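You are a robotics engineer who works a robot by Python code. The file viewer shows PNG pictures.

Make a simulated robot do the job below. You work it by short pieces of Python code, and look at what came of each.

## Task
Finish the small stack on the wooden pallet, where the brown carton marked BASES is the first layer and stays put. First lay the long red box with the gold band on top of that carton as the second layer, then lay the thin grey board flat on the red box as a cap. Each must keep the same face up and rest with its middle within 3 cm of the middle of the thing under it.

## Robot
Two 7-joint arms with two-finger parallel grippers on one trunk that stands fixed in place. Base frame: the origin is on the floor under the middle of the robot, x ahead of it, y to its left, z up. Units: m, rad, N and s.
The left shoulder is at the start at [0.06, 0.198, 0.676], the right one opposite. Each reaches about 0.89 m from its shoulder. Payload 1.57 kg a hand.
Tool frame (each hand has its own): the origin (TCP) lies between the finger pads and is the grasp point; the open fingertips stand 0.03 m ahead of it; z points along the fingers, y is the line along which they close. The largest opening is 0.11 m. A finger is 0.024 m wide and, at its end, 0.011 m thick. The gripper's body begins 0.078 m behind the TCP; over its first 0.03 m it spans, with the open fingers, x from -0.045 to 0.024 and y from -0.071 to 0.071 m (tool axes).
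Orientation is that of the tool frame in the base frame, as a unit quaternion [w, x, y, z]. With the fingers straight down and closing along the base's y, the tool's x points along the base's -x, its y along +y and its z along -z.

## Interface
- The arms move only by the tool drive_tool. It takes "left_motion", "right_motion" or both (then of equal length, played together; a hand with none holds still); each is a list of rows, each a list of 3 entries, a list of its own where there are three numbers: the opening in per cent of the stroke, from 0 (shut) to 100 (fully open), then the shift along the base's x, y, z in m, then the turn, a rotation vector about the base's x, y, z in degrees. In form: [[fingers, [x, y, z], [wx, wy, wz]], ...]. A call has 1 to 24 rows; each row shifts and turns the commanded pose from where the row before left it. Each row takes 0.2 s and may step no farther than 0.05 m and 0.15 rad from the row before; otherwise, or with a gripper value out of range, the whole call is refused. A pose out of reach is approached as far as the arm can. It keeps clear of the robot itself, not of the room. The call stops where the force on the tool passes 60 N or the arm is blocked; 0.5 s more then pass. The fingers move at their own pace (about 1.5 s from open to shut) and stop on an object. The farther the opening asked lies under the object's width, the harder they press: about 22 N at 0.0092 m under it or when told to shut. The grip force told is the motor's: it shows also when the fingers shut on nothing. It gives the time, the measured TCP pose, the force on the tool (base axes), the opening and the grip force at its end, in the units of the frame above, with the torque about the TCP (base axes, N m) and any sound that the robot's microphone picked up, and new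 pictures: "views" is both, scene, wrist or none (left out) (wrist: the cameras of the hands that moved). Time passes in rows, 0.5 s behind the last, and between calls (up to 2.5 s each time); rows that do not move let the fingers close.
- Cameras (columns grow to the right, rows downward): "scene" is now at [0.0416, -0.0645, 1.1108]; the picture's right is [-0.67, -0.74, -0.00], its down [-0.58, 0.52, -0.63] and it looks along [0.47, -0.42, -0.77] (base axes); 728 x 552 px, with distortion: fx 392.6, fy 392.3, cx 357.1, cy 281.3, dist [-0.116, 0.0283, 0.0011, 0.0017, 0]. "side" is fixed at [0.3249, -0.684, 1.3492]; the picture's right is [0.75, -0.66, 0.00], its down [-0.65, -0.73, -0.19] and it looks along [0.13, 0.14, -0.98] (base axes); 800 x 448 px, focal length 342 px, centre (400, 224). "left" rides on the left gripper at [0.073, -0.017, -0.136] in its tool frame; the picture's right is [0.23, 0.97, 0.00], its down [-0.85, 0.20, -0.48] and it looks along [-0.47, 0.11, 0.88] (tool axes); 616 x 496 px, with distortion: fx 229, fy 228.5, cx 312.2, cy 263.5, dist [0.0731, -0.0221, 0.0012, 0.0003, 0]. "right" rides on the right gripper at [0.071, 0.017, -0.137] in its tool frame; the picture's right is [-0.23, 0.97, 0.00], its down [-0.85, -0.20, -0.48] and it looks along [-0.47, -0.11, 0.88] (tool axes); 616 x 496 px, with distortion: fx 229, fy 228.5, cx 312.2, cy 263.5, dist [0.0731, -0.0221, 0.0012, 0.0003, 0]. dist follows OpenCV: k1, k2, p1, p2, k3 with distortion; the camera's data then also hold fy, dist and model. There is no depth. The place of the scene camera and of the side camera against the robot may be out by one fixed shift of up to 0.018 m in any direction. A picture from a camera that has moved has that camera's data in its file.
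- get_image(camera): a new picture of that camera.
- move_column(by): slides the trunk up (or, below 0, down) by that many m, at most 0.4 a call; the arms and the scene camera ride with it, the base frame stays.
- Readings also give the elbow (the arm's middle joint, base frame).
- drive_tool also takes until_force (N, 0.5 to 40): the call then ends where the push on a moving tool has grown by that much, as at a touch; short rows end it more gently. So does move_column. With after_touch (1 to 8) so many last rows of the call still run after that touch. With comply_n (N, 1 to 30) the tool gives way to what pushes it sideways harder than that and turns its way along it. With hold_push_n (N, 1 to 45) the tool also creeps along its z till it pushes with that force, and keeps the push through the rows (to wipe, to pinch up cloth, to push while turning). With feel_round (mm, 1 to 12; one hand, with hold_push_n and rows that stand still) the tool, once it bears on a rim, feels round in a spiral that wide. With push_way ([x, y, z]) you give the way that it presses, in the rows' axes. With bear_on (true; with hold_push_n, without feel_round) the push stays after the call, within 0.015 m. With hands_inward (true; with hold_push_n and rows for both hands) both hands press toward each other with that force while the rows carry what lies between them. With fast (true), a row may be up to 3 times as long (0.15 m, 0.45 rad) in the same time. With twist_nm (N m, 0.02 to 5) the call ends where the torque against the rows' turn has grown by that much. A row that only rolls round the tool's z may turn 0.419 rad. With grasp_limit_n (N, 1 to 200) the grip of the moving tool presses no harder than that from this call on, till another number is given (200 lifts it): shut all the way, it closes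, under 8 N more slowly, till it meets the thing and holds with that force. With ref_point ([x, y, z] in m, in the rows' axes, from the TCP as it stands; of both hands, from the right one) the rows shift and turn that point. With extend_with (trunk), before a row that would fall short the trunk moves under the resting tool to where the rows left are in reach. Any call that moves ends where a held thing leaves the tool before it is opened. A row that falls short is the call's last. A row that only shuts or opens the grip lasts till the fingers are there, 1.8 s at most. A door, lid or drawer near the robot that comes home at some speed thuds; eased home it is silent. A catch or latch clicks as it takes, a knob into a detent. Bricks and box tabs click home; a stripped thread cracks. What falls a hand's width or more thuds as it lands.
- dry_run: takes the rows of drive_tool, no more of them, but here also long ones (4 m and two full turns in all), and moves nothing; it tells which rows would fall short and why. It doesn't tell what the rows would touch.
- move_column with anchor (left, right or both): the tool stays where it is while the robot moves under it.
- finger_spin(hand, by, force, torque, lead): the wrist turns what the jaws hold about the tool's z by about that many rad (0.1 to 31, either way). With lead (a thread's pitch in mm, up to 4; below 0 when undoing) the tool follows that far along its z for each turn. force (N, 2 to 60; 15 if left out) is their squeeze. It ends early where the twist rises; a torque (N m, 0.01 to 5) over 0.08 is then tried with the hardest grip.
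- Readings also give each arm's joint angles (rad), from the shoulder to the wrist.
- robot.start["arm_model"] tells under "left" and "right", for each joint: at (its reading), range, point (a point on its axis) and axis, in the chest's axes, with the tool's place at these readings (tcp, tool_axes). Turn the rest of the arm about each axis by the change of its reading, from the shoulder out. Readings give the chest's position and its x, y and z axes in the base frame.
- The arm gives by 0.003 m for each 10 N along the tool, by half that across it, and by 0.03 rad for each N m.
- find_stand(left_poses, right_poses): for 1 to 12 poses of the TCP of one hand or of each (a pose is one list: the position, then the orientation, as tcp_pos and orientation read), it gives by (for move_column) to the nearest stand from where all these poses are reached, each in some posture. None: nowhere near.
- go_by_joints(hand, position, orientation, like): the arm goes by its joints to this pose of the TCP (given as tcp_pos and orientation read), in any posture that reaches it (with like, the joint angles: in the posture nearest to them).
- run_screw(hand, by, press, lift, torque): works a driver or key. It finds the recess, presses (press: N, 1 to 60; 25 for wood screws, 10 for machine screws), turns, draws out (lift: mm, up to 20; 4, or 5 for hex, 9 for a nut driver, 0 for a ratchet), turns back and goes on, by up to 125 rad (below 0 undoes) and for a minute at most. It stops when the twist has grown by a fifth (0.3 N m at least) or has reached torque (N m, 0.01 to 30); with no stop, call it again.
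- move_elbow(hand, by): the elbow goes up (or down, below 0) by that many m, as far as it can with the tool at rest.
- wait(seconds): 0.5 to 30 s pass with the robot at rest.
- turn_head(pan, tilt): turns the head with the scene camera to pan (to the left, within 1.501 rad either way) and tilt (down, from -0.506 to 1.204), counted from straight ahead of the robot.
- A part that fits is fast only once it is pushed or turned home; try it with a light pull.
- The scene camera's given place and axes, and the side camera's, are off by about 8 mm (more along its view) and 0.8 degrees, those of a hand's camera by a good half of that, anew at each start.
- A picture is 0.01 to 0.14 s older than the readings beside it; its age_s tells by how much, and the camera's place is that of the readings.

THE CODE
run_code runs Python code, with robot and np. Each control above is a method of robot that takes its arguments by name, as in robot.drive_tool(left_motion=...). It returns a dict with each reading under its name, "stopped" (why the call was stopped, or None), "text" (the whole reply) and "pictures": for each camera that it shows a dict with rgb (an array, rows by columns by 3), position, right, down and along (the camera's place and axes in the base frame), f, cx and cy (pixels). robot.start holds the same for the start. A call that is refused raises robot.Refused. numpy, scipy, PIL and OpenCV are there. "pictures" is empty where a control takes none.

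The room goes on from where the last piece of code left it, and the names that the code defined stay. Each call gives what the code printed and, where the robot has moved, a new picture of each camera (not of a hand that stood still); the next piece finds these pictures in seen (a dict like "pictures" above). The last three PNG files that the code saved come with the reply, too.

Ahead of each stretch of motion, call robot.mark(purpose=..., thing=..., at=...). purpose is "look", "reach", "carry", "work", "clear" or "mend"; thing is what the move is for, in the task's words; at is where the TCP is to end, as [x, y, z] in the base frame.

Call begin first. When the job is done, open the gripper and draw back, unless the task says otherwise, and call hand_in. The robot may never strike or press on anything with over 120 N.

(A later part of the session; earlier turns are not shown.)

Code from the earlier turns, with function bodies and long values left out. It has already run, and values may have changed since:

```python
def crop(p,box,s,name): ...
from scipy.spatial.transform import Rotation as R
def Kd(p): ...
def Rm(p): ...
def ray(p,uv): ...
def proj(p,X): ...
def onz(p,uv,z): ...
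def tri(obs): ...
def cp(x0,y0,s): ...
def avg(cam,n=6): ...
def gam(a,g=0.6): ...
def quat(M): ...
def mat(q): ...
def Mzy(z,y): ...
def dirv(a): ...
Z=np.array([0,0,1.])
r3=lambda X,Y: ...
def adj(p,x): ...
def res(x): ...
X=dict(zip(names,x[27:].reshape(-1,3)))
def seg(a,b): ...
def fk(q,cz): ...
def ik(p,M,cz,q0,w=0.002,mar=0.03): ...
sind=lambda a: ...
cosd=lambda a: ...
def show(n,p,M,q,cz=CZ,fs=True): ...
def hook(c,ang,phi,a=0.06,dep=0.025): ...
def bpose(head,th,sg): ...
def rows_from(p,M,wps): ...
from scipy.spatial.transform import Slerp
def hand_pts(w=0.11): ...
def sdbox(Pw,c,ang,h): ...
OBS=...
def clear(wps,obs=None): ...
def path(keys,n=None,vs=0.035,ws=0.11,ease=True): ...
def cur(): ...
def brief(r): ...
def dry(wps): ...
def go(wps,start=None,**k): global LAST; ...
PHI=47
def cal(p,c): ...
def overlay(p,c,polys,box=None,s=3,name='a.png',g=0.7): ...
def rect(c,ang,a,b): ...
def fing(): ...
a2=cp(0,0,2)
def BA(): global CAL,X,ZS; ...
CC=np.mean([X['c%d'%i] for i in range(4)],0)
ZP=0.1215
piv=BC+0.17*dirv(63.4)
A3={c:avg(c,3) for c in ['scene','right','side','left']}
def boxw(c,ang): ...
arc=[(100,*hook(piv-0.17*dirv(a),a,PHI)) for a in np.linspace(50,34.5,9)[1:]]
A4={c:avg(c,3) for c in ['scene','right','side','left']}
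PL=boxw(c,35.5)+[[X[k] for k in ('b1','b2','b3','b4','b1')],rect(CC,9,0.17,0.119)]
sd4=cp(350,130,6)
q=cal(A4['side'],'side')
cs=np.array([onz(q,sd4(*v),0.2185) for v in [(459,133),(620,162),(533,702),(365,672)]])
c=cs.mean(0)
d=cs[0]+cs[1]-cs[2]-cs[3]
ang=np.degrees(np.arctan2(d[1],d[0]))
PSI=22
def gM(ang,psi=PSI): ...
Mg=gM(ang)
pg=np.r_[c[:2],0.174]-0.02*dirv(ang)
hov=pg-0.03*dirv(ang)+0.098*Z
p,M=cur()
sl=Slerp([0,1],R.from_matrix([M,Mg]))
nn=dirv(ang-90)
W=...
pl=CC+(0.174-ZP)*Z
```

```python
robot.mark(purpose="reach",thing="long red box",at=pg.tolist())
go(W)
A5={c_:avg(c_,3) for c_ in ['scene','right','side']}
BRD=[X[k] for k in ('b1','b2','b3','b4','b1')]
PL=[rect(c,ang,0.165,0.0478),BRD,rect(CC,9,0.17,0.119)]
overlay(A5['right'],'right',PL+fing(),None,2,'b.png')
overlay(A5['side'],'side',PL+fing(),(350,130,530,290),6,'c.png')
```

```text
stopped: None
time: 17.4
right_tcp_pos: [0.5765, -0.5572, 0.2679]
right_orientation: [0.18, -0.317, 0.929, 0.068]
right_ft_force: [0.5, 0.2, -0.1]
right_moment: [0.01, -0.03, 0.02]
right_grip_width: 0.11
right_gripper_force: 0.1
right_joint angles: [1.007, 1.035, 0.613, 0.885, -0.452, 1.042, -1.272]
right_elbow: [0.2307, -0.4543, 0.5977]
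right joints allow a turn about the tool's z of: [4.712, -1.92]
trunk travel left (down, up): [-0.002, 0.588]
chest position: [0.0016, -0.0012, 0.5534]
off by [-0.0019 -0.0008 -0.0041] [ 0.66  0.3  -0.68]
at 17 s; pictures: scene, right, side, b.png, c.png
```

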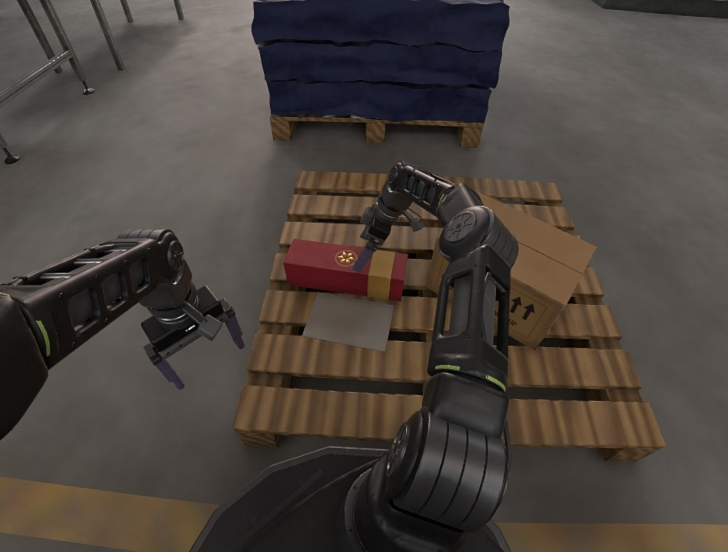

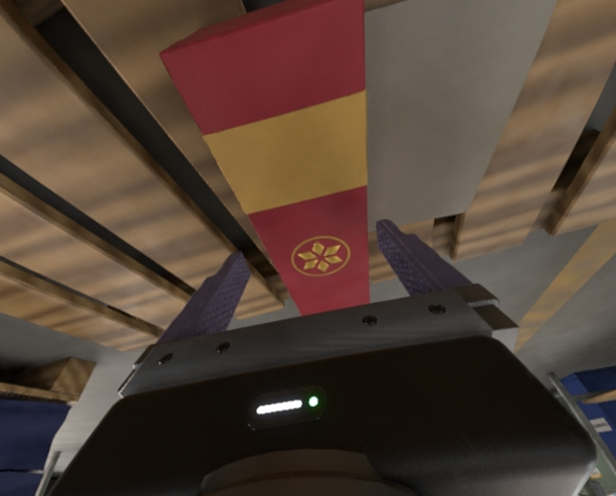

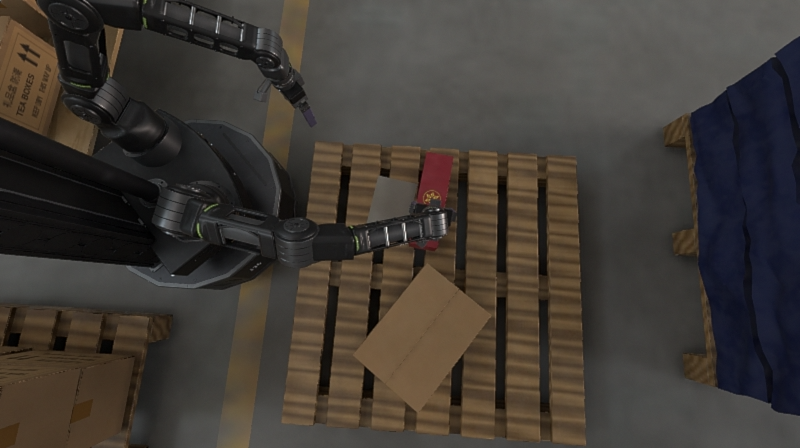

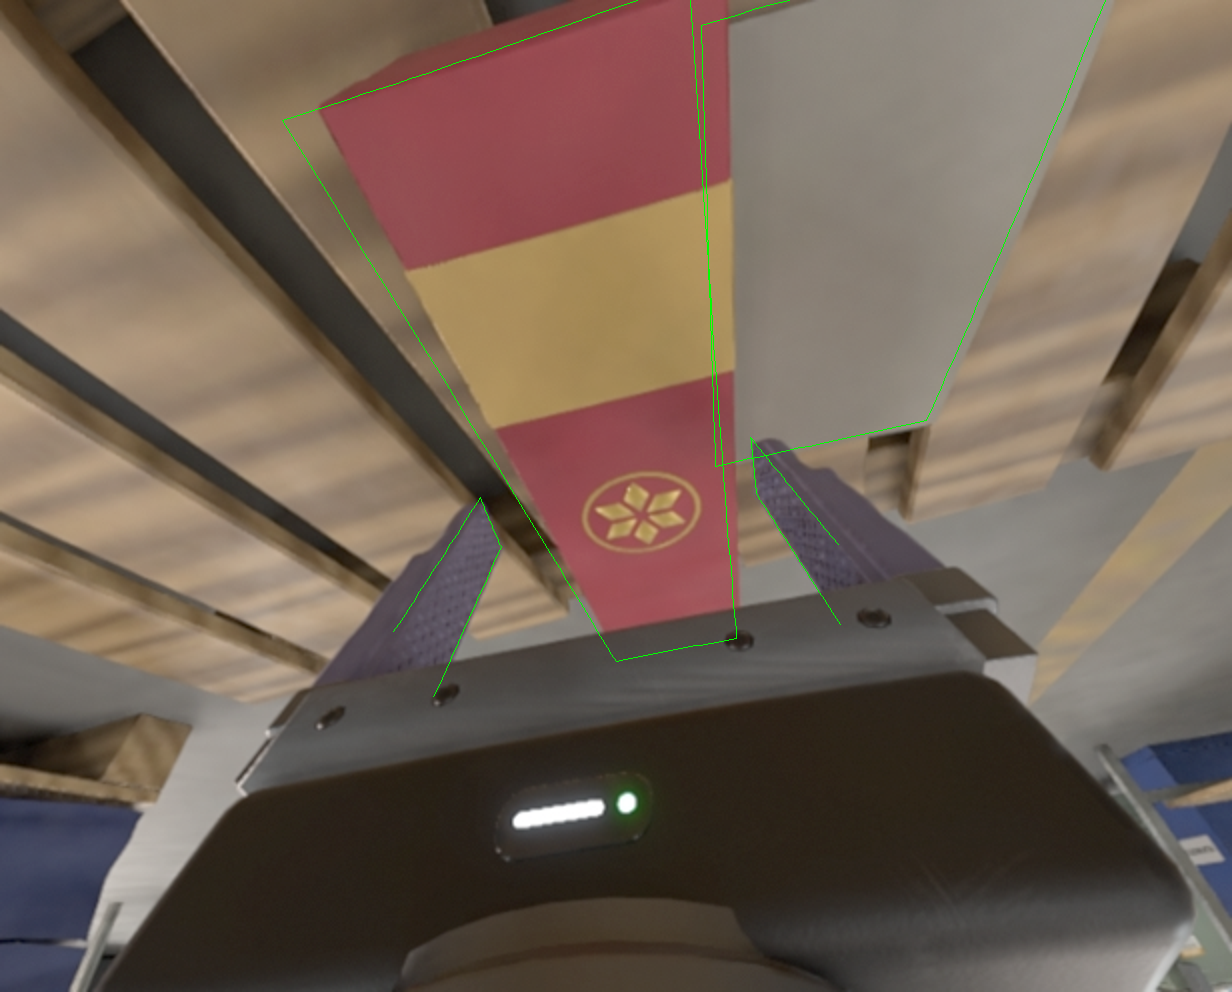

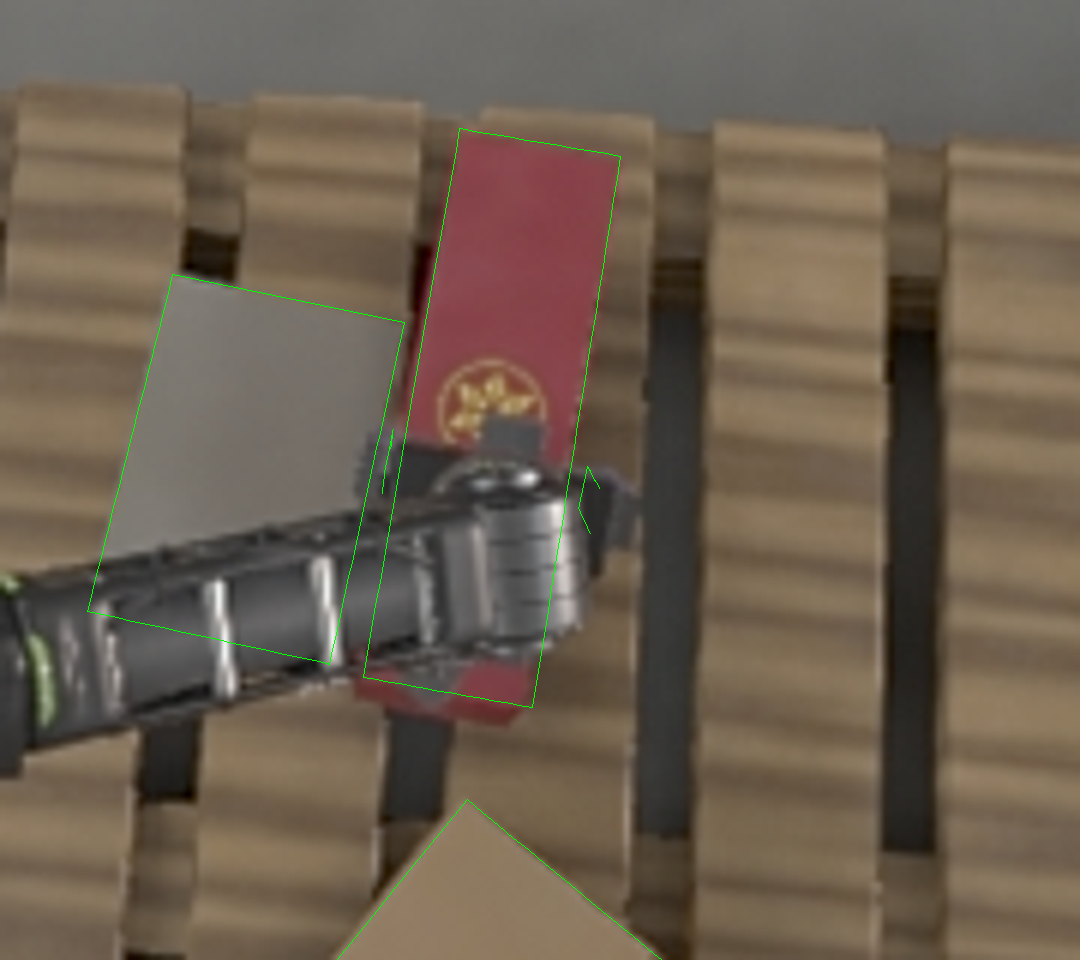

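```python
q=cal(A5['right'],'right')
for z in (0.2155,0.2185):
    Lp=np.array([onz(q,a2(*v),z) for v in [(319,106),(406,271),(494,429),(604,630)]]);Rp=np.array([onz(q,a2(*v),z) for v in [(727,20),(733,180),(736,371),(739,605)]])
    e=onz(q,a2(642,512),z)
    dl=Lp[-1]-Lp[0];dr=Rp[-1]-Rp[0];a_=np.degrees(np.arctan2((dl+dr)[1],(dl+dr)[0]));n_=dirv(a_+90)
    print(z,e,a_,(Lp-e)@n_,(Rp-e)@n_,(Lp[0]-e)@dirv(a_))
print('board b1',onz(q,a2(932,421),0.1235),X['b1'])
print(tri([(q,a2(642,512)),(cal(A5['side'],'side'),sd4(493,413)),(cal(A4['right'],'right'),a2(808,368)),(cal(A5['scene'],'scene'),(345.5,257))]))
```

```text
0.2155 [ 0.6143 -0.5204  0.2155] 37.522281219256584 [-0.048  -0.049  -0.0489 -0.0485] [0.0475 0.0485 0.049  0.048 ] -0.16489190690733316
0.2185 [ 0.6114 -0.5223  0.2185] 37.52228121925659 [-0.0471 -0.048  -0.0479 -0.0475] [0.0466 0.0476 0.048  0.0471] -0.1616903209966886
board b1 [ 0.5479 -0.3095  0.1235] [ 0.549  -0.3133  0.1234]
(array([ 0.6137, -0.5245,  0.2183]), [[-2.9, 0.8], [-0.6, 0.1], [2.5, 3.9], [-0.1, 0.9]])
at 17 s; pictures: none, as the robot has not moved
```

```python
c=np.array([0.6138,-0.5212,0.217]);ang=37.5
OBS['box']=(c-0.048*Z,ang,np.array([0.165,0.0478,0.048]))
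Mg=gM(ang);pg=np.r_[c[:2],0.174]-0.025*dirv(ang)
p,M=cur()
W=path([(100,p,M),(100,pg-0.02*dirv(ang)+0.078*Z,Mg),(100,pg,Mg)],n=8)
print(clear(W),dry(W))
go(W)
```

```text
{'carton/cam': (0.048, 3), 'box/cam': (0.036, 7), 'box/finger': (0.004, 3), 'box/body': (0.02, 7), 'box/neck': (0.056, 7), 'pallet/finger': (0.02, 7)} every row is in reach
stopped: None
time: 19.4
right_tcp_pos: [0.5955, -0.5347, 0.1756]
right_orientation: [0.181, -0.319, 0.929, 0.059]
right_ft_force: [-0.4, 0.0, 0.2]
right_moment: [-0.04, -0.01, 0.0]
right_grip_width: 0.11
right_gripper_force: 0.1
right_joint angles: [0.944, 1.239, 0.559, 0.768, -0.48, 0.927, -1.295]
right_elbow: [0.2531, -0.4411, 0.5397]
right joints allow a turn about the tool's z of: [4.712, -1.745]
trunk travel left (down, up): [-0.002, 0.588]
chest position: [0.0016, -0.0011, 0.5534]
off by [0.0015 0.0017 0.0016] [-0.3  -0.15  0.34]
at 19 s; pictures: scene, right, side
```

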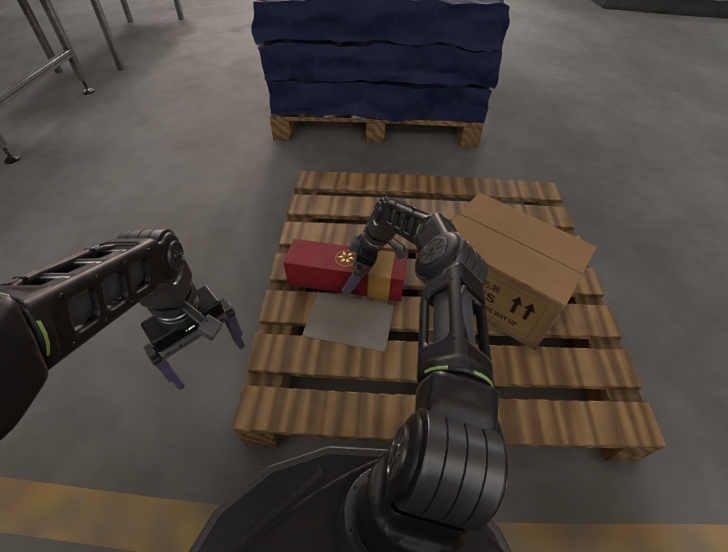

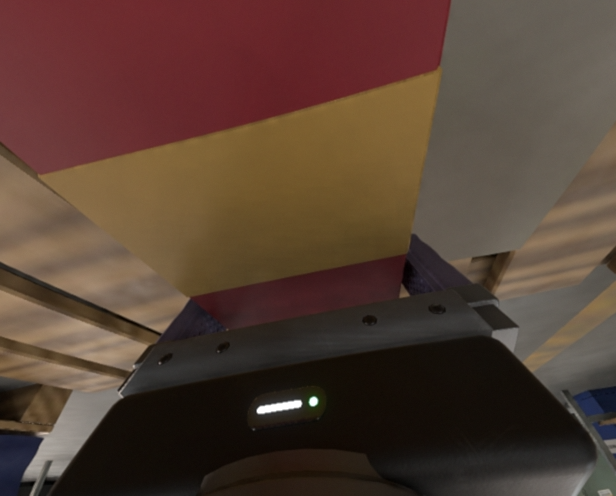

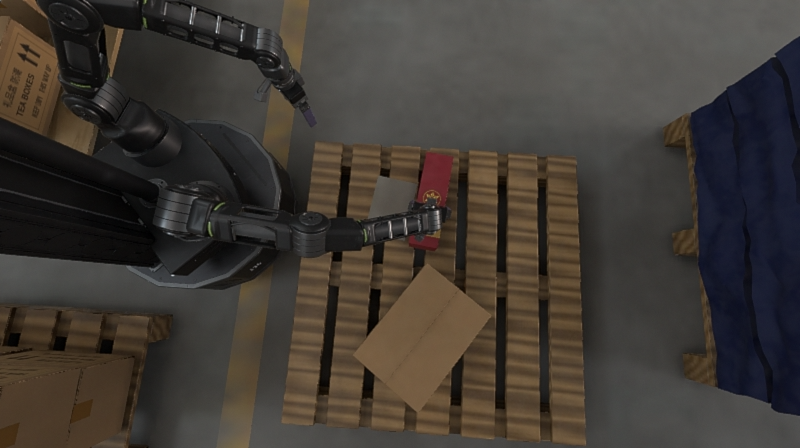

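```python
LAST=robot.drive_tool(right_motion=[[0,[0,0,0],[0,0,0]]],views='wrist');brief(LAST)
G0=LAST;pG,MG=cur()
robot.mark(purpose="carry",thing="long red box",at=(CC+(pG[2]-ZP)*Z-0.023*dirv(-4)).tolist())
LAST=robot.drive_tool(right_motion=[[0,[0,0,d],[0,0,0]] for d in (0.004,0.007,0.008,0.006)],views='wrist');brief(LAST)
```

```text
stopped: None
time: 20.6
right_tcp_pos: [0.5953, -0.536, 0.1762]
right_orientation: [0.179, -0.318, 0.929, 0.061]
right_ft_force: [-1.4, 0.7, 0.7]
right_mean force: [-0.53, 0.53, 0.51]
right_moment: [-0.03, -0.05, -0.02]
right_grip_width: 0.0942
right_gripper_force: 21.9
right_joint angles: [0.941, 1.243, 0.559, 0.756, -0.478, 0.935, -1.297]
right_elbow: [0.2499, -0.4409, 0.5408]
right joints allow a turn about the tool's z of: [4.712, -1.745]
trunk travel left (down, up): [-0.002, 0.588]
chest position: [0.0016, -0.0011, 0.5534]
stopped: None
time: 21.8
right_tcp_pos: [0.5952, -0.5339, 0.2]
right_orientation: [0.179, -0.317, 0.93, 0.06]
right_ft_force: [-0.1, -0.7, -3.1]
right_moment: [-0.04, 0.02, -0.01]
right_grip_width: 0.0942
right_gripper_force: 21.9
right_joint angles: [0.946, 1.175, 0.557, 0.82, -0.473, 0.941, -1.269]
right_elbow: [0.2476, -0.4416, 0.5588]
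right joints allow a turn about the tool's z of: [4.712, -1.92]
trunk travel left (down, up): [-0.002, 0.588]
chest position: [0.0018, -0.0012, 0.5534]
at 22 s; pictures: scene, right, side
```

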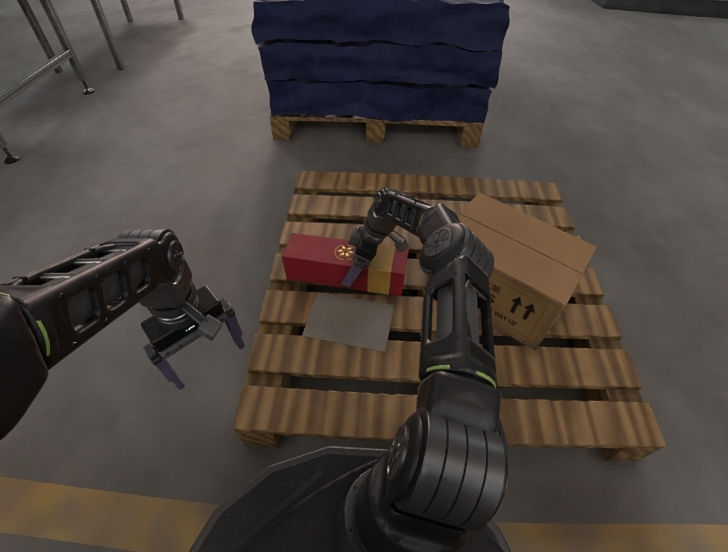

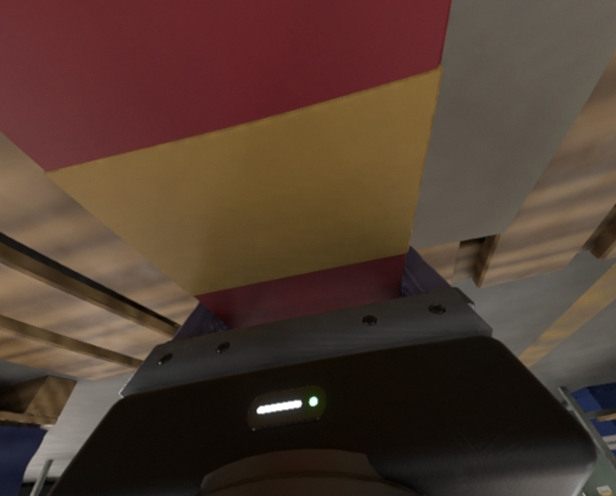

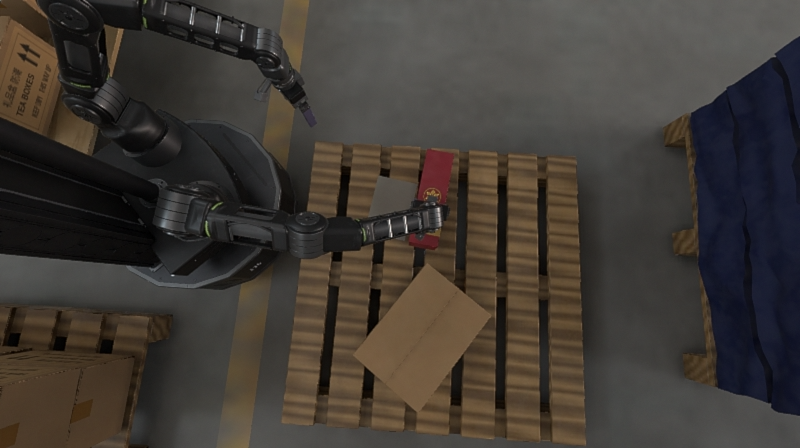

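```python
Rz=lambda a:R.from_euler('z',a,degrees=True).as_matrix()
BETA=-4
Mp=Rz(BETA-ang)@MG
off=c-pG;off[2]=0
pp=CC+(pG[2]-ZP)*Z-Rz(BETA-ang)@off
bp=np.array([c+a*dirv(ang)+b*dirv(ang+90)-h*Z for a in np.linspace(-.165,.165,12) for b in np.linspace(-.048,.048,5) for h in (0,0.048,0.0955)]);bp=(bp-pG)@MG
p,M=cur()
W=path([(0,p,M),(0,np.array([0.585,-0.54,0.32]),Rz(-2)@MG),(0,np.array([0.53,-0.595,0.415]),Rz(-10)@MG),(0,np.array([0.41,-0.725,0.425]),Rz(-28)@MG),(0,pp+0.025*Z,Mp)],vs=0.036)
print(pp,len(W),[round(float(sdbox(bp@M_.T+p_,*OBS['carton']).min()),3) for _,p_,M_ in W])
print(clear(W,{'carton':OBS['carton']}),dry(W+[(0,pp-0.005*Z,Mp)]))
```

```text
[ 0.272  -0.8227  0.3755] 19 [0.066, 0.065, 0.061, 0.056, 0.048, 0.029, 0.026, 0.039, 0.043, 0.046, 0.048, 0.049, 0.049, 0.048, 0.045, 0.04, 0.033, 0.028, 0.025]
{'carton/cam': (0.059, 0), 'carton/finger': (0.047, 18)} every row is in reach
at 22 s; pictures: scene, side
```

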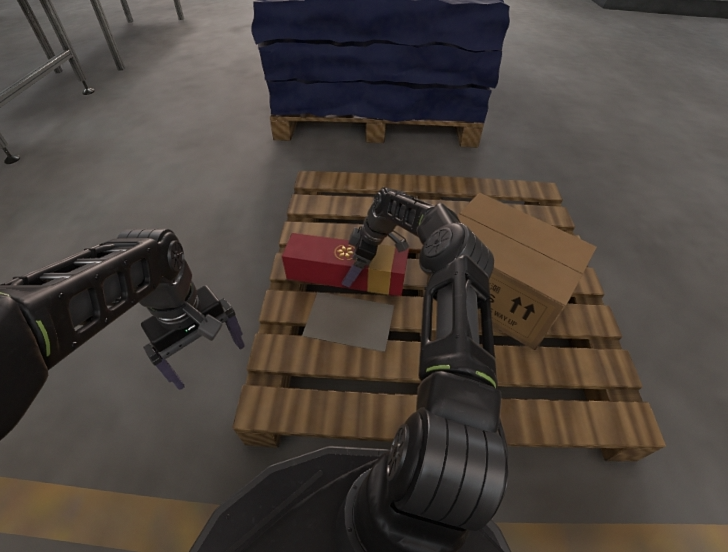

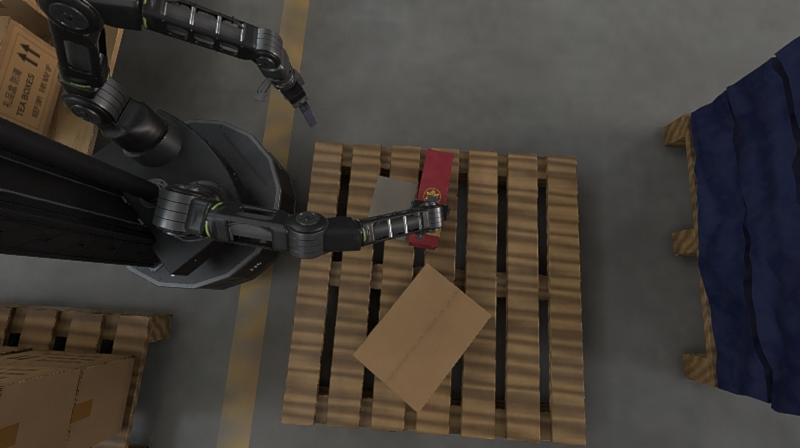

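```python
W=path([(0,p,M),(0,np.array([0.592,-0.537,0.33]),Rz(-2)@MG),(0,np.array([0.55,-0.58,0.42]),Rz(-9)@MG),(0,np.array([0.42,-0.718,0.428]),Rz(-28)@MG),(0,pp+0.025*Z,Mp)],vs=0.036)
cl=[round(float(sdbox(bp@M_.T+p_,*OBS['carton']).min()),3) for _,p_,M_ in W];d=dry(W);print(len(W),cl,d)
assert 'every row' in d and min(cl)>0.02
go(W)
A6={c_:avg(c_,3) for c_ in ['scene','right','side']}
p,M=cur();cb=p+M@MG.T@(c-pG);print(cb,CC)
PL=[rect(cb,BETA,0.165,0.0478),BRD,rect(CC,9,0.17,0.119)]
overlay(A6['right'],'right',PL+fing(),None,2,'b.png')
overlay(A6['side'],'side',PL,(335,250,515,430),6,'c.png')
```

```text
19 [0.066, 0.066, 0.064, 0.062, 0.058, 0.042, 0.041, 0.045, 0.048, 0.05, 0.051, 0.052, 0.052, 0.051, 0.047, 0.041, 0.034, 0.028, 0.025] every row is in reach
stopped: None
time: 26.2
right_tcp_pos: [0.273, -0.8242, 0.4014]
right_orientation: [0.188, 0.03, 0.982, -0.01]
right_ft_force: [0.4, 0.5, -2.4]
right_moment: [-0.01, 0.08, 0.0]
right_grip_width: 0.0942
right_gripper_force: 22.4
right_joint angles: [1.539, 0.815, 0.531, 0.639, -0.136, 1.274, -1.251]
right_elbow: [0.086, -0.4939, 0.6485]
right joints allow a turn about the tool's z of: [4.363, -1.92]
trunk travel left (down, up): [-0.002, 0.588]
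chest position: [0.0017, -0.0018, 0.5549]
off by [ 0.001  -0.0015  0.0009] [-0.44  0.14  0.12]
[ 0.2968 -0.825   0.4421] [ 0.2956 -0.8238  0.3208]
at 26 s; pictures: scene, right, side, b.png, c.png
```

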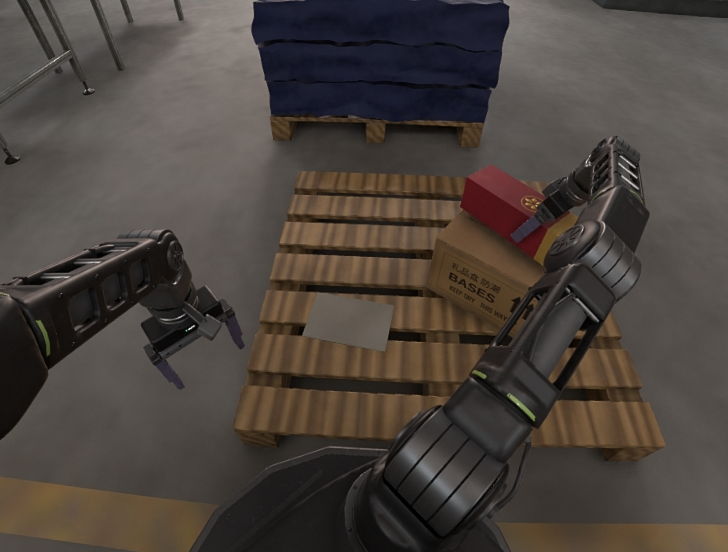

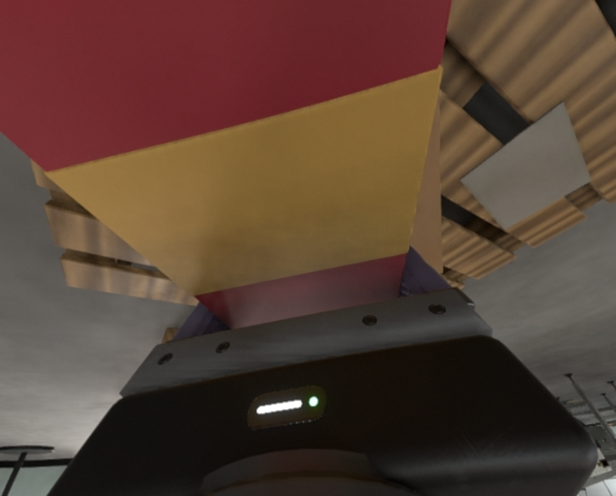

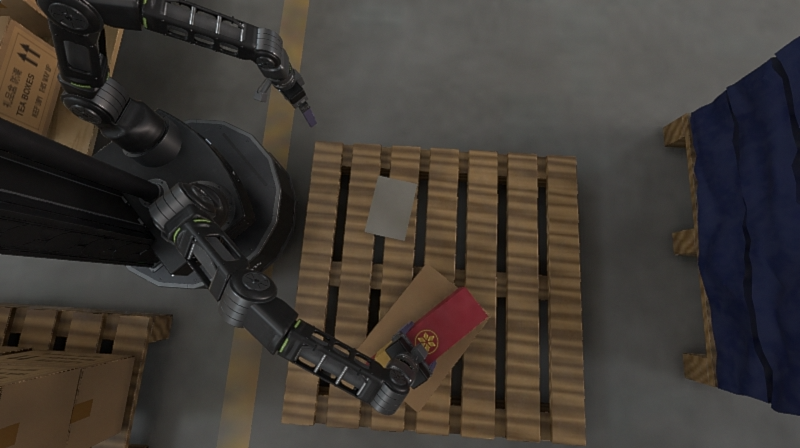

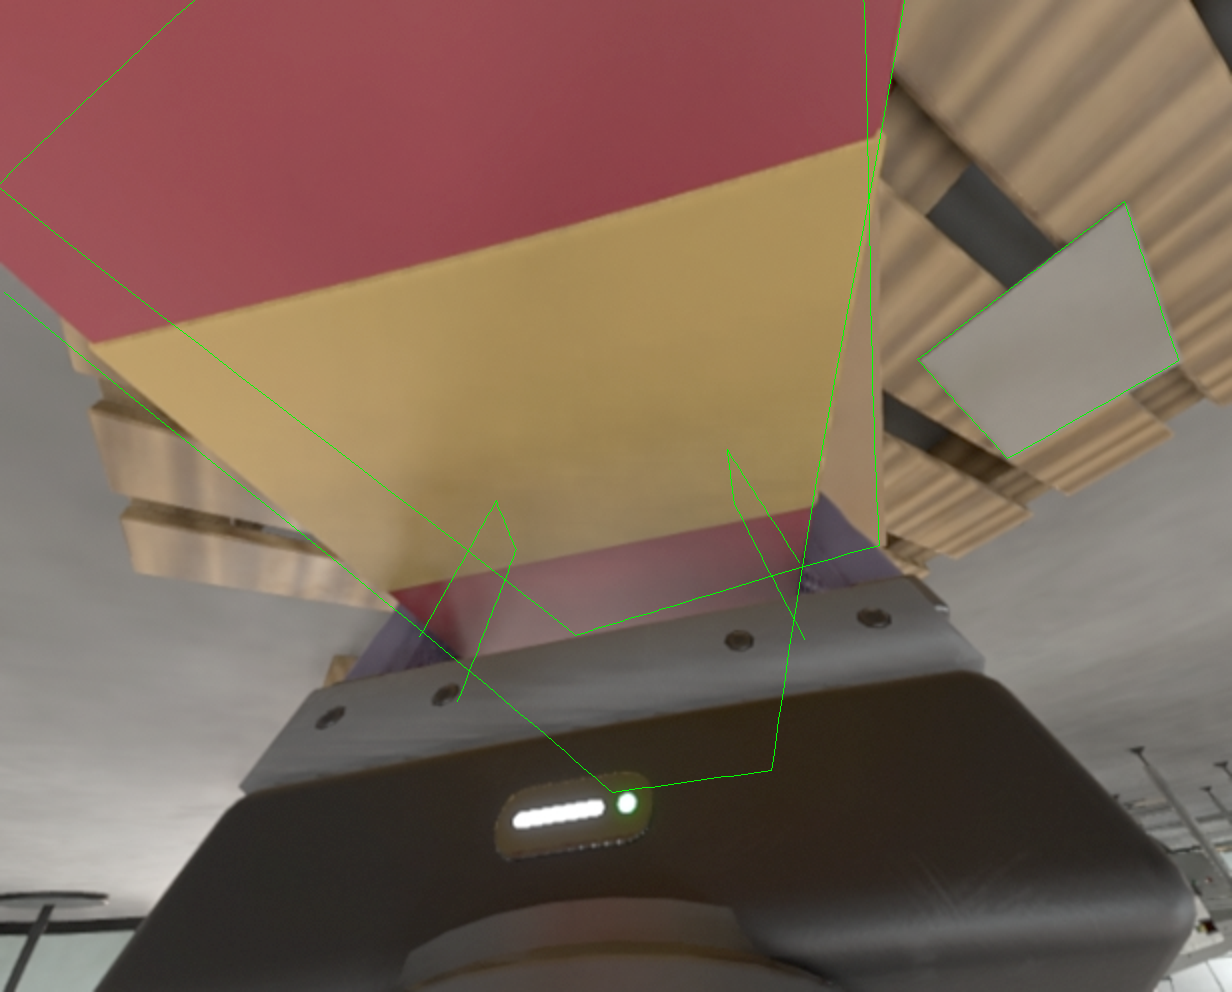

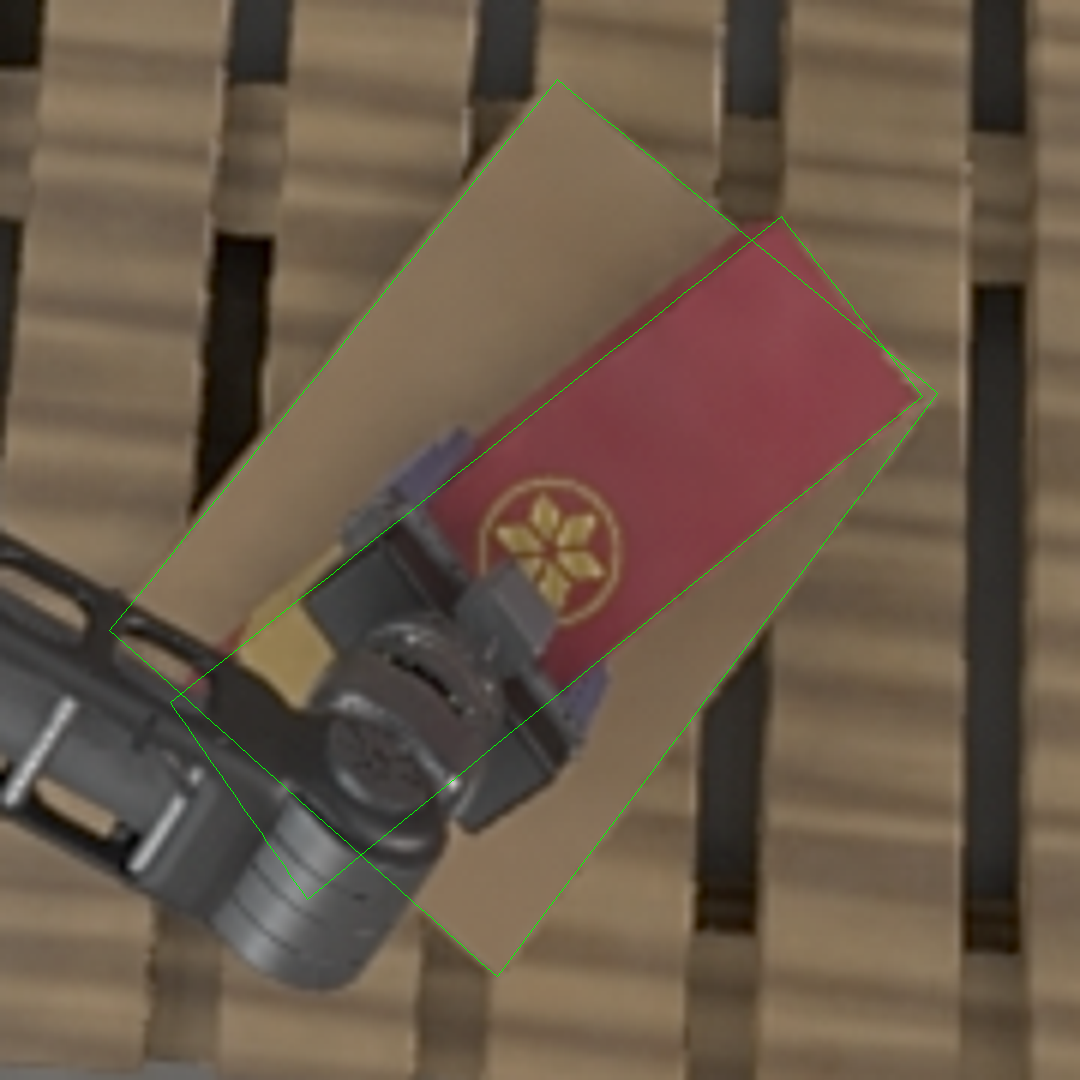

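```python
p,M=cur()
W=[(0,pp+np.array([0,0.001,h]),Mp) for h in (0.019,0.013,0.008,0.005,0.003,0.001,-0.001,-0.003,-0.005,-0.007)]
go(W,until_force=4)
```

```text
stopped: stopped in row 8 (right hand): the force on the tool changed by as much as was asked; the commanded pose now lies on the row's line, as far along as the tool got
time: 28.5
right_tcp_pos: [0.271, -0.8227, 0.3757]
right_orientation: [0.191, 0.034, 0.981, -0.006]
right_ft_force: [0.4, -0.2, -1.1]
right_moment: [-0.02, 0.07, 0.02]
right_grip_width: 0.0942
right_gripper_force: 22.1
right_joint angles: [1.578, 0.843, 0.599, 0.681, -0.192, 1.227, -1.237]
right_elbow: [0.0774, -0.4968, 0.6399]
right joints allow a turn about the tool's z of: [4.363, -1.92]
trunk travel left (down, up): [-0.002, 0.588]
chest position: [0.0001, -0.0027, 0.5534]
stopped in row 8 (right hand): the force on the tool changed by as much as was asked; the commanded pose now lies on the row's line, as far along as the tool got
off by [-0.001  -0.001   0.0072] [ 0.08 -0.24 -0.24]
at 28 s; pictures: scene, right, side
```

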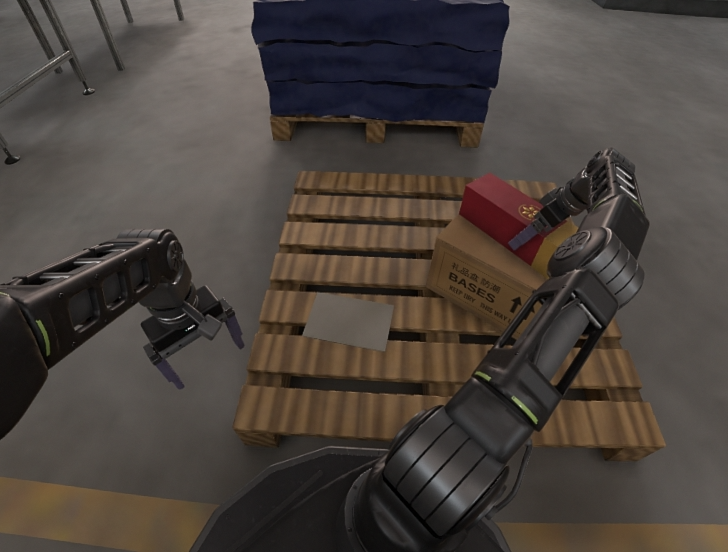

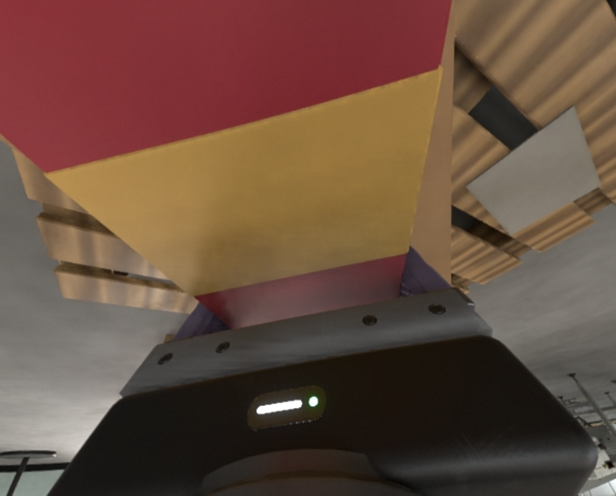

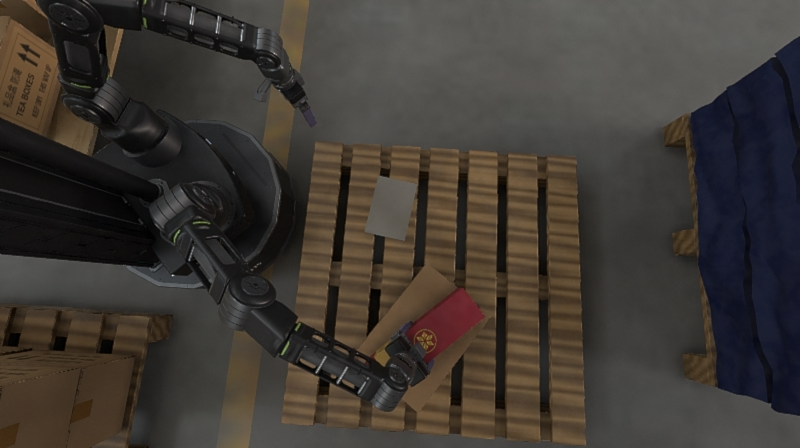

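```python
p,M=cur();cb=p+M@MG.T@(c-pG);print(cb)
OBS['box']=(cb-0.048*Z,BETA,np.array([0.165,0.0478,0.048]))
E=(X['e1']+X['e2'])/2;BA_=36.0
def bM(th,head=45):
    nb=dirv(BA_)*sind(th)+Z*cosd(th);h=dirv(head);z=h-Z*(h@nb)/nb[2]
    return Mzy(z,nb)
def scoop(th,ins,gap=0.005,w=0.11,e=None):
    M=bM(th);e=E if e is None else e
    return e+(w/2-gap)*M[:,1]+(ins-0.03)*M[:,2],M
for th,ins in [(45,-0.03),(42,-0.015),(40,0),(36,0.02),(33,0.038),(30,0.038)]:
    print(th,ins,clear([(100,*scoop(th,ins))]))
for psi,dx in [(22,0),(22,-0.03),(35,0),(40,-0.01),(45,0.0),(45,0.03)]:
    w=[(100,p+0.045*Z+dx/2*dirv(BETA),gM(BETA,(22+psi)/2)),(100,p+0.09*Z+dx*dirv(BETA),gM(BETA,psi))]
    q,e=ik(w[1][1],w[1][2],0.5535,np.array(LAST['right_joint angles']))
    print(psi,dx,q.round(2),round(e,4),clear(w),dry(w))
```

```text
[ 0.2945 -0.824   0.4166]
45 -0.03 {'carton/motor': (0.05, 0), 'carton/wrist': (0.049, 0), 'pallet/finger': (0.009, 0)}
42 -0.015 {'carton/motor': (0.051, 0), 'carton/neck': (0.058, 0), 'carton/wrist': (0.04, 0), 'pallet/finger': (-0.003, 0)}
40 0 {'carton/motor': (0.055, 0), 'carton/wrist': (0.039, 0), 'pallet/finger': (-0.013, 0), 'pallet/body': (0.049, 0)}
36 0.02 {'carton/motor': (0.059, 0), 'carton/wrist': (0.039, 0), 'pallet/finger': (-0.026, 0), 'pallet/body': (0.031, 0)}
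33 0.038 {'carton/wrist': (0.043, 0), 'pallet/finger': (-0.035, 0), 'pallet/body': (0.017, 0)}
30 0.038 {'carton/wrist': (0.038, 0), 'pallet/finger': (-0.034, 0), 'pallet/body': (0.013, 0)}
22 0 [ 1.49  0.73  0.4   0.58 -0.02  1.38 -1.24] 0.0053 {'box/finger': (0.007, 0)} right hand would fall short: row 2 (row 2: joint 6 at its end (1 is at the shoulder); short by 0.008 m and 0.0 rad; the last pose is in reach with the trunk moved by 0.05 m; with extend_with the robot looks for a place from which the rows are in reach)
22 -0.03 [ 1.57  0.7   0.46  0.63 -0.02  1.38 -1.28] 0.0025 {'box/finger': (0.007, 0)} every row is in reach
35 0 [ 1.73  0.75  0.75  0.71 -0.01  1.27 -1.31] 0.0 {'box/finger': (0.007, 0)} every row is in reach
40 -0.01 [ 1.83  0.75  0.81  0.79  0.07  1.22 -1.38] 0.0 {'box/finger': (0.007, 0), 'box/body': (0.059, 0)} every row is in reach
45 0.0 [ 1.86  0.77  0.87  0.82  0.12  1.18 -1.42] 0.0 {'box/cam': (0.055, 0), 'box/finger': (0.007, 0), 'box/body': (0.056, 0)} every row is in reach
45 0.03 [ 1.78  0.79  0.85  0.77  0.08  1.17 -1.38] 0.0 {'box/cam': (0.055, 0), 'box/finger': (0.007, 0), 'box/body': (0.056, 0)} every row is in reach
at 28 s; pictures: scene, side
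```

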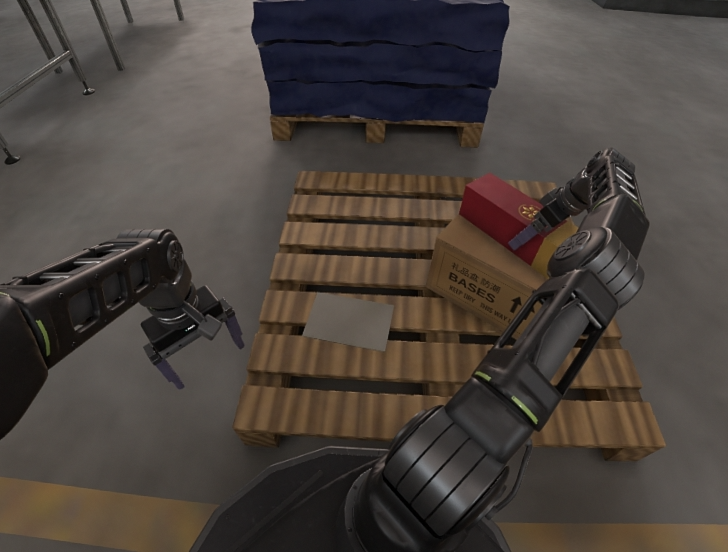

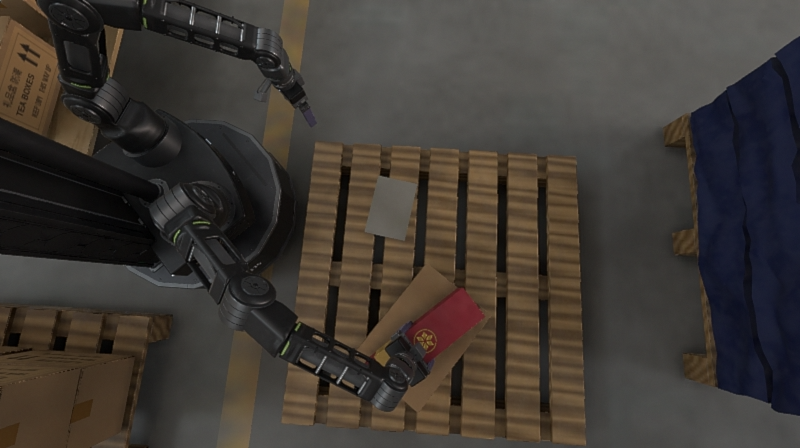

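```python
p,M=cur()
pu=p+0.09*Z-0.01*dirv(BETA);Mu=gM(BETA,36)
ps,Ms=scoop(45,-0.035)
sl=Slerp([0,1],R.from_matrix([Mu,Ms]));sm=lambda t:sl(t).as_matrix()
W1=[(100,p+f*(pu-p),gM(BETA,22+14*f)) for f in (0.08,0.25,0.48,0.74,1.0)]
W2=path([(100,pu,Mu),(100,np.array([0.272,-0.785,0.482]),sm(0.05)),(100,np.array([0.32,-0.66,0.47]),sm(0.35)),(100,np.array([0.385,-0.535,0.36]),sm(0.75)),(100,ps+np.array([0,0,0.05]),sm(0.98)),(100,ps,Ms)],vs=0.037)
print(len(W1),len(W2),clear(W1),clear(W2),dry(W1+W2))
# later carry
def held(th,lift=0.0):
    F=(X['b1']+X['b2'])/2;Rt=R.from_rotvec(np.radians(th)*dirv(BA_+90)).as_matrix()
    Mh_=bM(th);return F+Rt@(E+0.001*Z-F)+0.008*Mh_[:,2]+lift*Z,Mh_,F+Rt@(np.mean(BRD[:4],0)-F)+lift*Z
pH,MH,cH=held(30);offb=MH.T@(cH-pH);print(pH,offb)
for h in (-50,-60,-70,-80):
    Mc=bM(0,h);pc=cb+0.003*Z-Mc@offb
    seq=W1[-1:]+W2[3::4]+[(100,ps,Ms),(100,*scoop(33,0.038)),(0,pH,MH),(0,np.array([0.42,-0.47,0.36]),bM(15,35)),(0,np.array([0.36,-0.56,0.46]),bM(0,0)),(0,np.array([0.28,-0.66,0.46]),bM(0,h/2)),(0,pc+0.03*Z,Mc),(0,pc,Mc),(30,pc-0.06*Mc[:,2],Mc)]
    print(h,pc,clear([(0,pc,Mc),(25,pc,Mc)]),dry(seq))
```

```text
5 17 {'carton/finger': (0.03, 0), 'box/cam': (0.043, 0), 'box/finger': (0.007, 3), 'box/body': (0.029, 0)} {'carton/motor': (0.047, 16), 'carton/wrist': (0.049, 16), 'box/finger': (0.02, 3), 'pallet/finger': (0.012, 16)} every row is in reach
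[ 0.4315 -0.4663  0.2296] [-0.0335  0.001   0.1002]
-50 [ 0.2558 -0.7258  0.4186] {'carton/body': (0.038, 1), 'box/finger': (0.018, 1)} every row is in reach
-60 [ 0.2734 -0.7205  0.4186] {'carton/body': (0.05, 1), 'box/finger': (0.022, 0)} every row is in reach
-70 [ 0.2917 -0.7185  0.4186] {'carton/body': (0.059, 0), 'box/finger': (0.025, 0)} right hand would fall short: row 12, 14 (row 12: joint 1, 5 at its end (1 is at the shoulder); short by 0.005 m and 0.07 rad; another posture of the arm reaches the last pose; with extend_with the robot looks for a place from which the rows are in reach)
-80 [ 0.3101 -0.7196  0.4186] {'box/finger': (0.025, 0)} right hand would fall short: row 12, 13, 14 (row 12: joint 1, 5 at its end (1 is at the shoulder); short by 0.028 m and 0.279 rad; another posture of the arm reaches the last pose; with extend_with the robot looks for a place from which the rows are in reach)
at 28 s; pictures: scene, side
```

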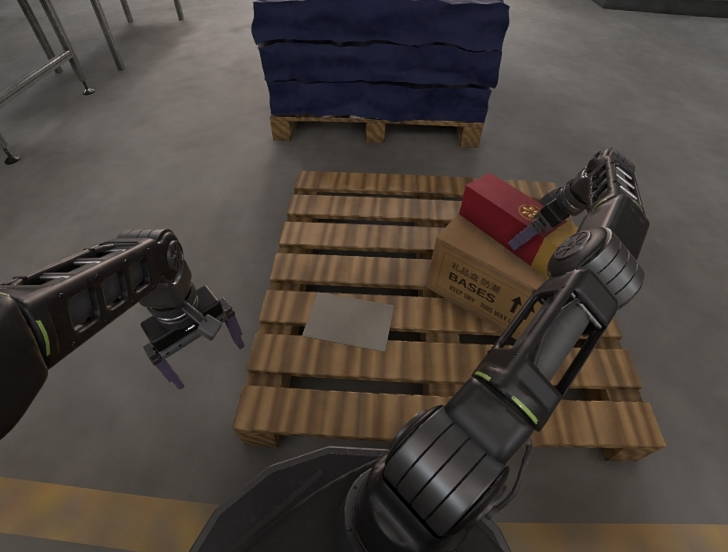

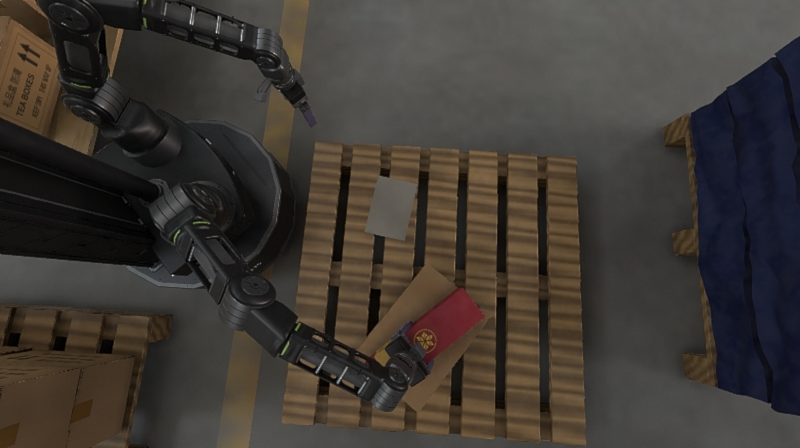

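```python
robot.mark(purpose="clear",thing="long red box",at=pu.tolist())
p,M=cur()
go([(100,p,M)]+W1)
```

```text
stopped: None
time: 31.2
right_tcp_pos: [0.2602, -0.8184, 0.4657]
right_orientation: [0.308, 0.032, 0.951, -0.009]
right_ft_force: [0.3, 0.1, 1.1]
right_moment: [0.0, 0.01, -0.01]
right_grip_width: 0.1099
right_gripper_force: 0.1
right_joint angles: [1.778, 0.717, 0.752, 0.775, 0.035, 1.251, -1.347]
right_elbow: [0.0354, -0.479, 0.678]
right joints allow a turn about the tool's z of: [4.538, -1.745]
trunk travel left (down, up): [-0.002, 0.588]
chest position: [0.0, -0.0027, 0.5534]
off by [-0.0008  0.0036  0.    ] [0.16 0.1  0.19]
at 31 s; pictures: scene, right, side
```

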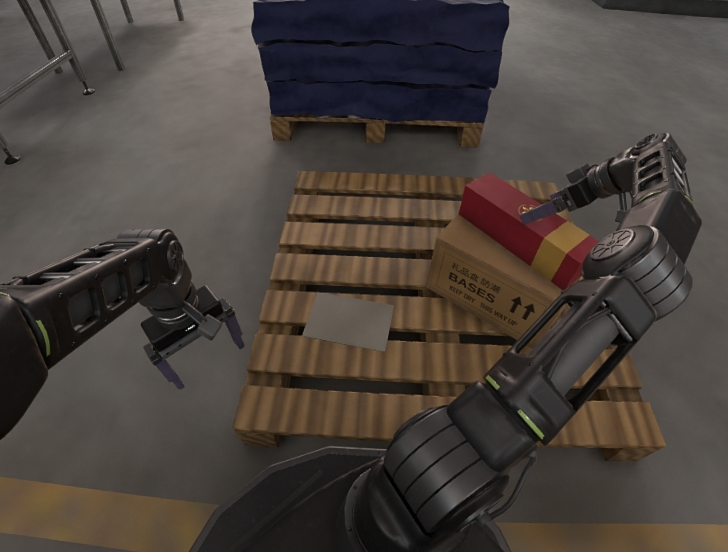

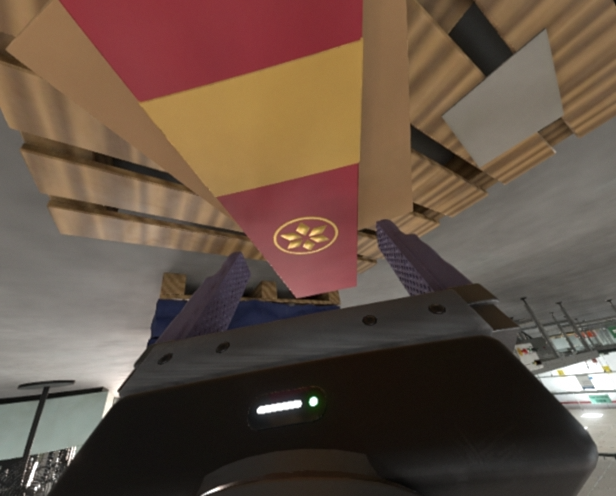

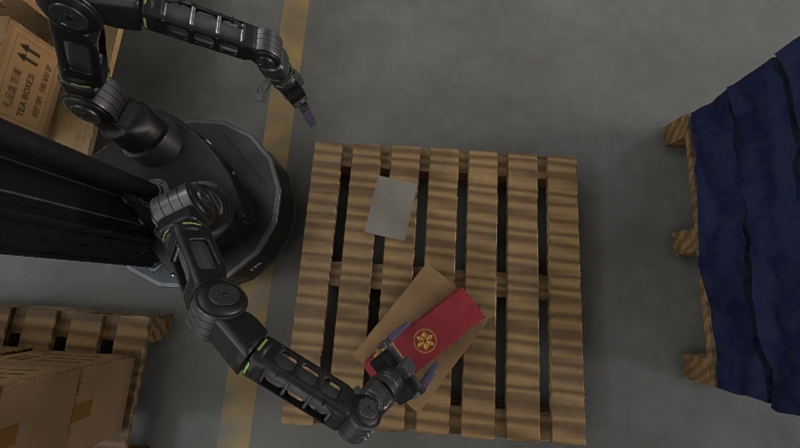

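```python
A7={c_:avg(c_,2) for c_ in ['right','side']}
print('box middle',onz(cal(A7['right'],'right'),(306,235.5),0.4165),onz(cal(A7['side'],'side'),(425.3,340.3),0.4165),CC)
robot.mark(purpose="reach",thing="thin grey board",at=scoop(33,0.038)[0].tolist())
d=dry(W2);assert 'every row' in d,d
go(W2)
A8={c_:avg(c_,3) for c_ in ['scene','right','side','left']}
GAP=[[X[k]-0.12*dirv(45),X[k]+0.02*dirv(45)] for k in ('e1','e2')]
PL=[rect(cb,BETA,0.165,0.0478),BRD,rect(CC,9,0.17,0.119)]+GAP
overlay(A8['right'],'right',PL+fing(),None,2,'a.png')
overlay(A8['left'],'left',PL+fing(),(0,0,200,240),5,'b.png')
overlay(A8['scene'],'scene',PL+fing(),(280,160,620,380),4,'c.png')
```

```text
box middle [ 0.2967 -0.8235  0.4165] [ 0.2944 -0.8262  0.4165] [ 0.2956 -0.8238  0.3208]
stopped: None
time: 35.1
right_tcp_pos: [0.4005, -0.5042, 0.2023]
right_orientation: [0.127, 0.398, 0.833, 0.363]
right_ft_force: [-0.3, -1.1, -0.8]
right_moment: [-0.02, 0.01, 0.0]
right_grip_width: 0.1099
right_gripper_force: 0.0
right_joint angles: [1.532, 0.892, 0.567, 1.545, 0.213, 0.806, -0.504]
right_elbow: [0.0906, -0.498, 0.6236]
right joints allow a turn about the tool's z of: [4.014, -3.316]
trunk travel left (down, up): [-0.002, 0.588]
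chest position: [0.0002, -0.0025, 0.5536]
off by [ 0.0017 -0.0039 -0.0002] [-0.14  0.04  0.25]
at 35 s; pictures: scene, right, side, a.png, b.png, c.png
```

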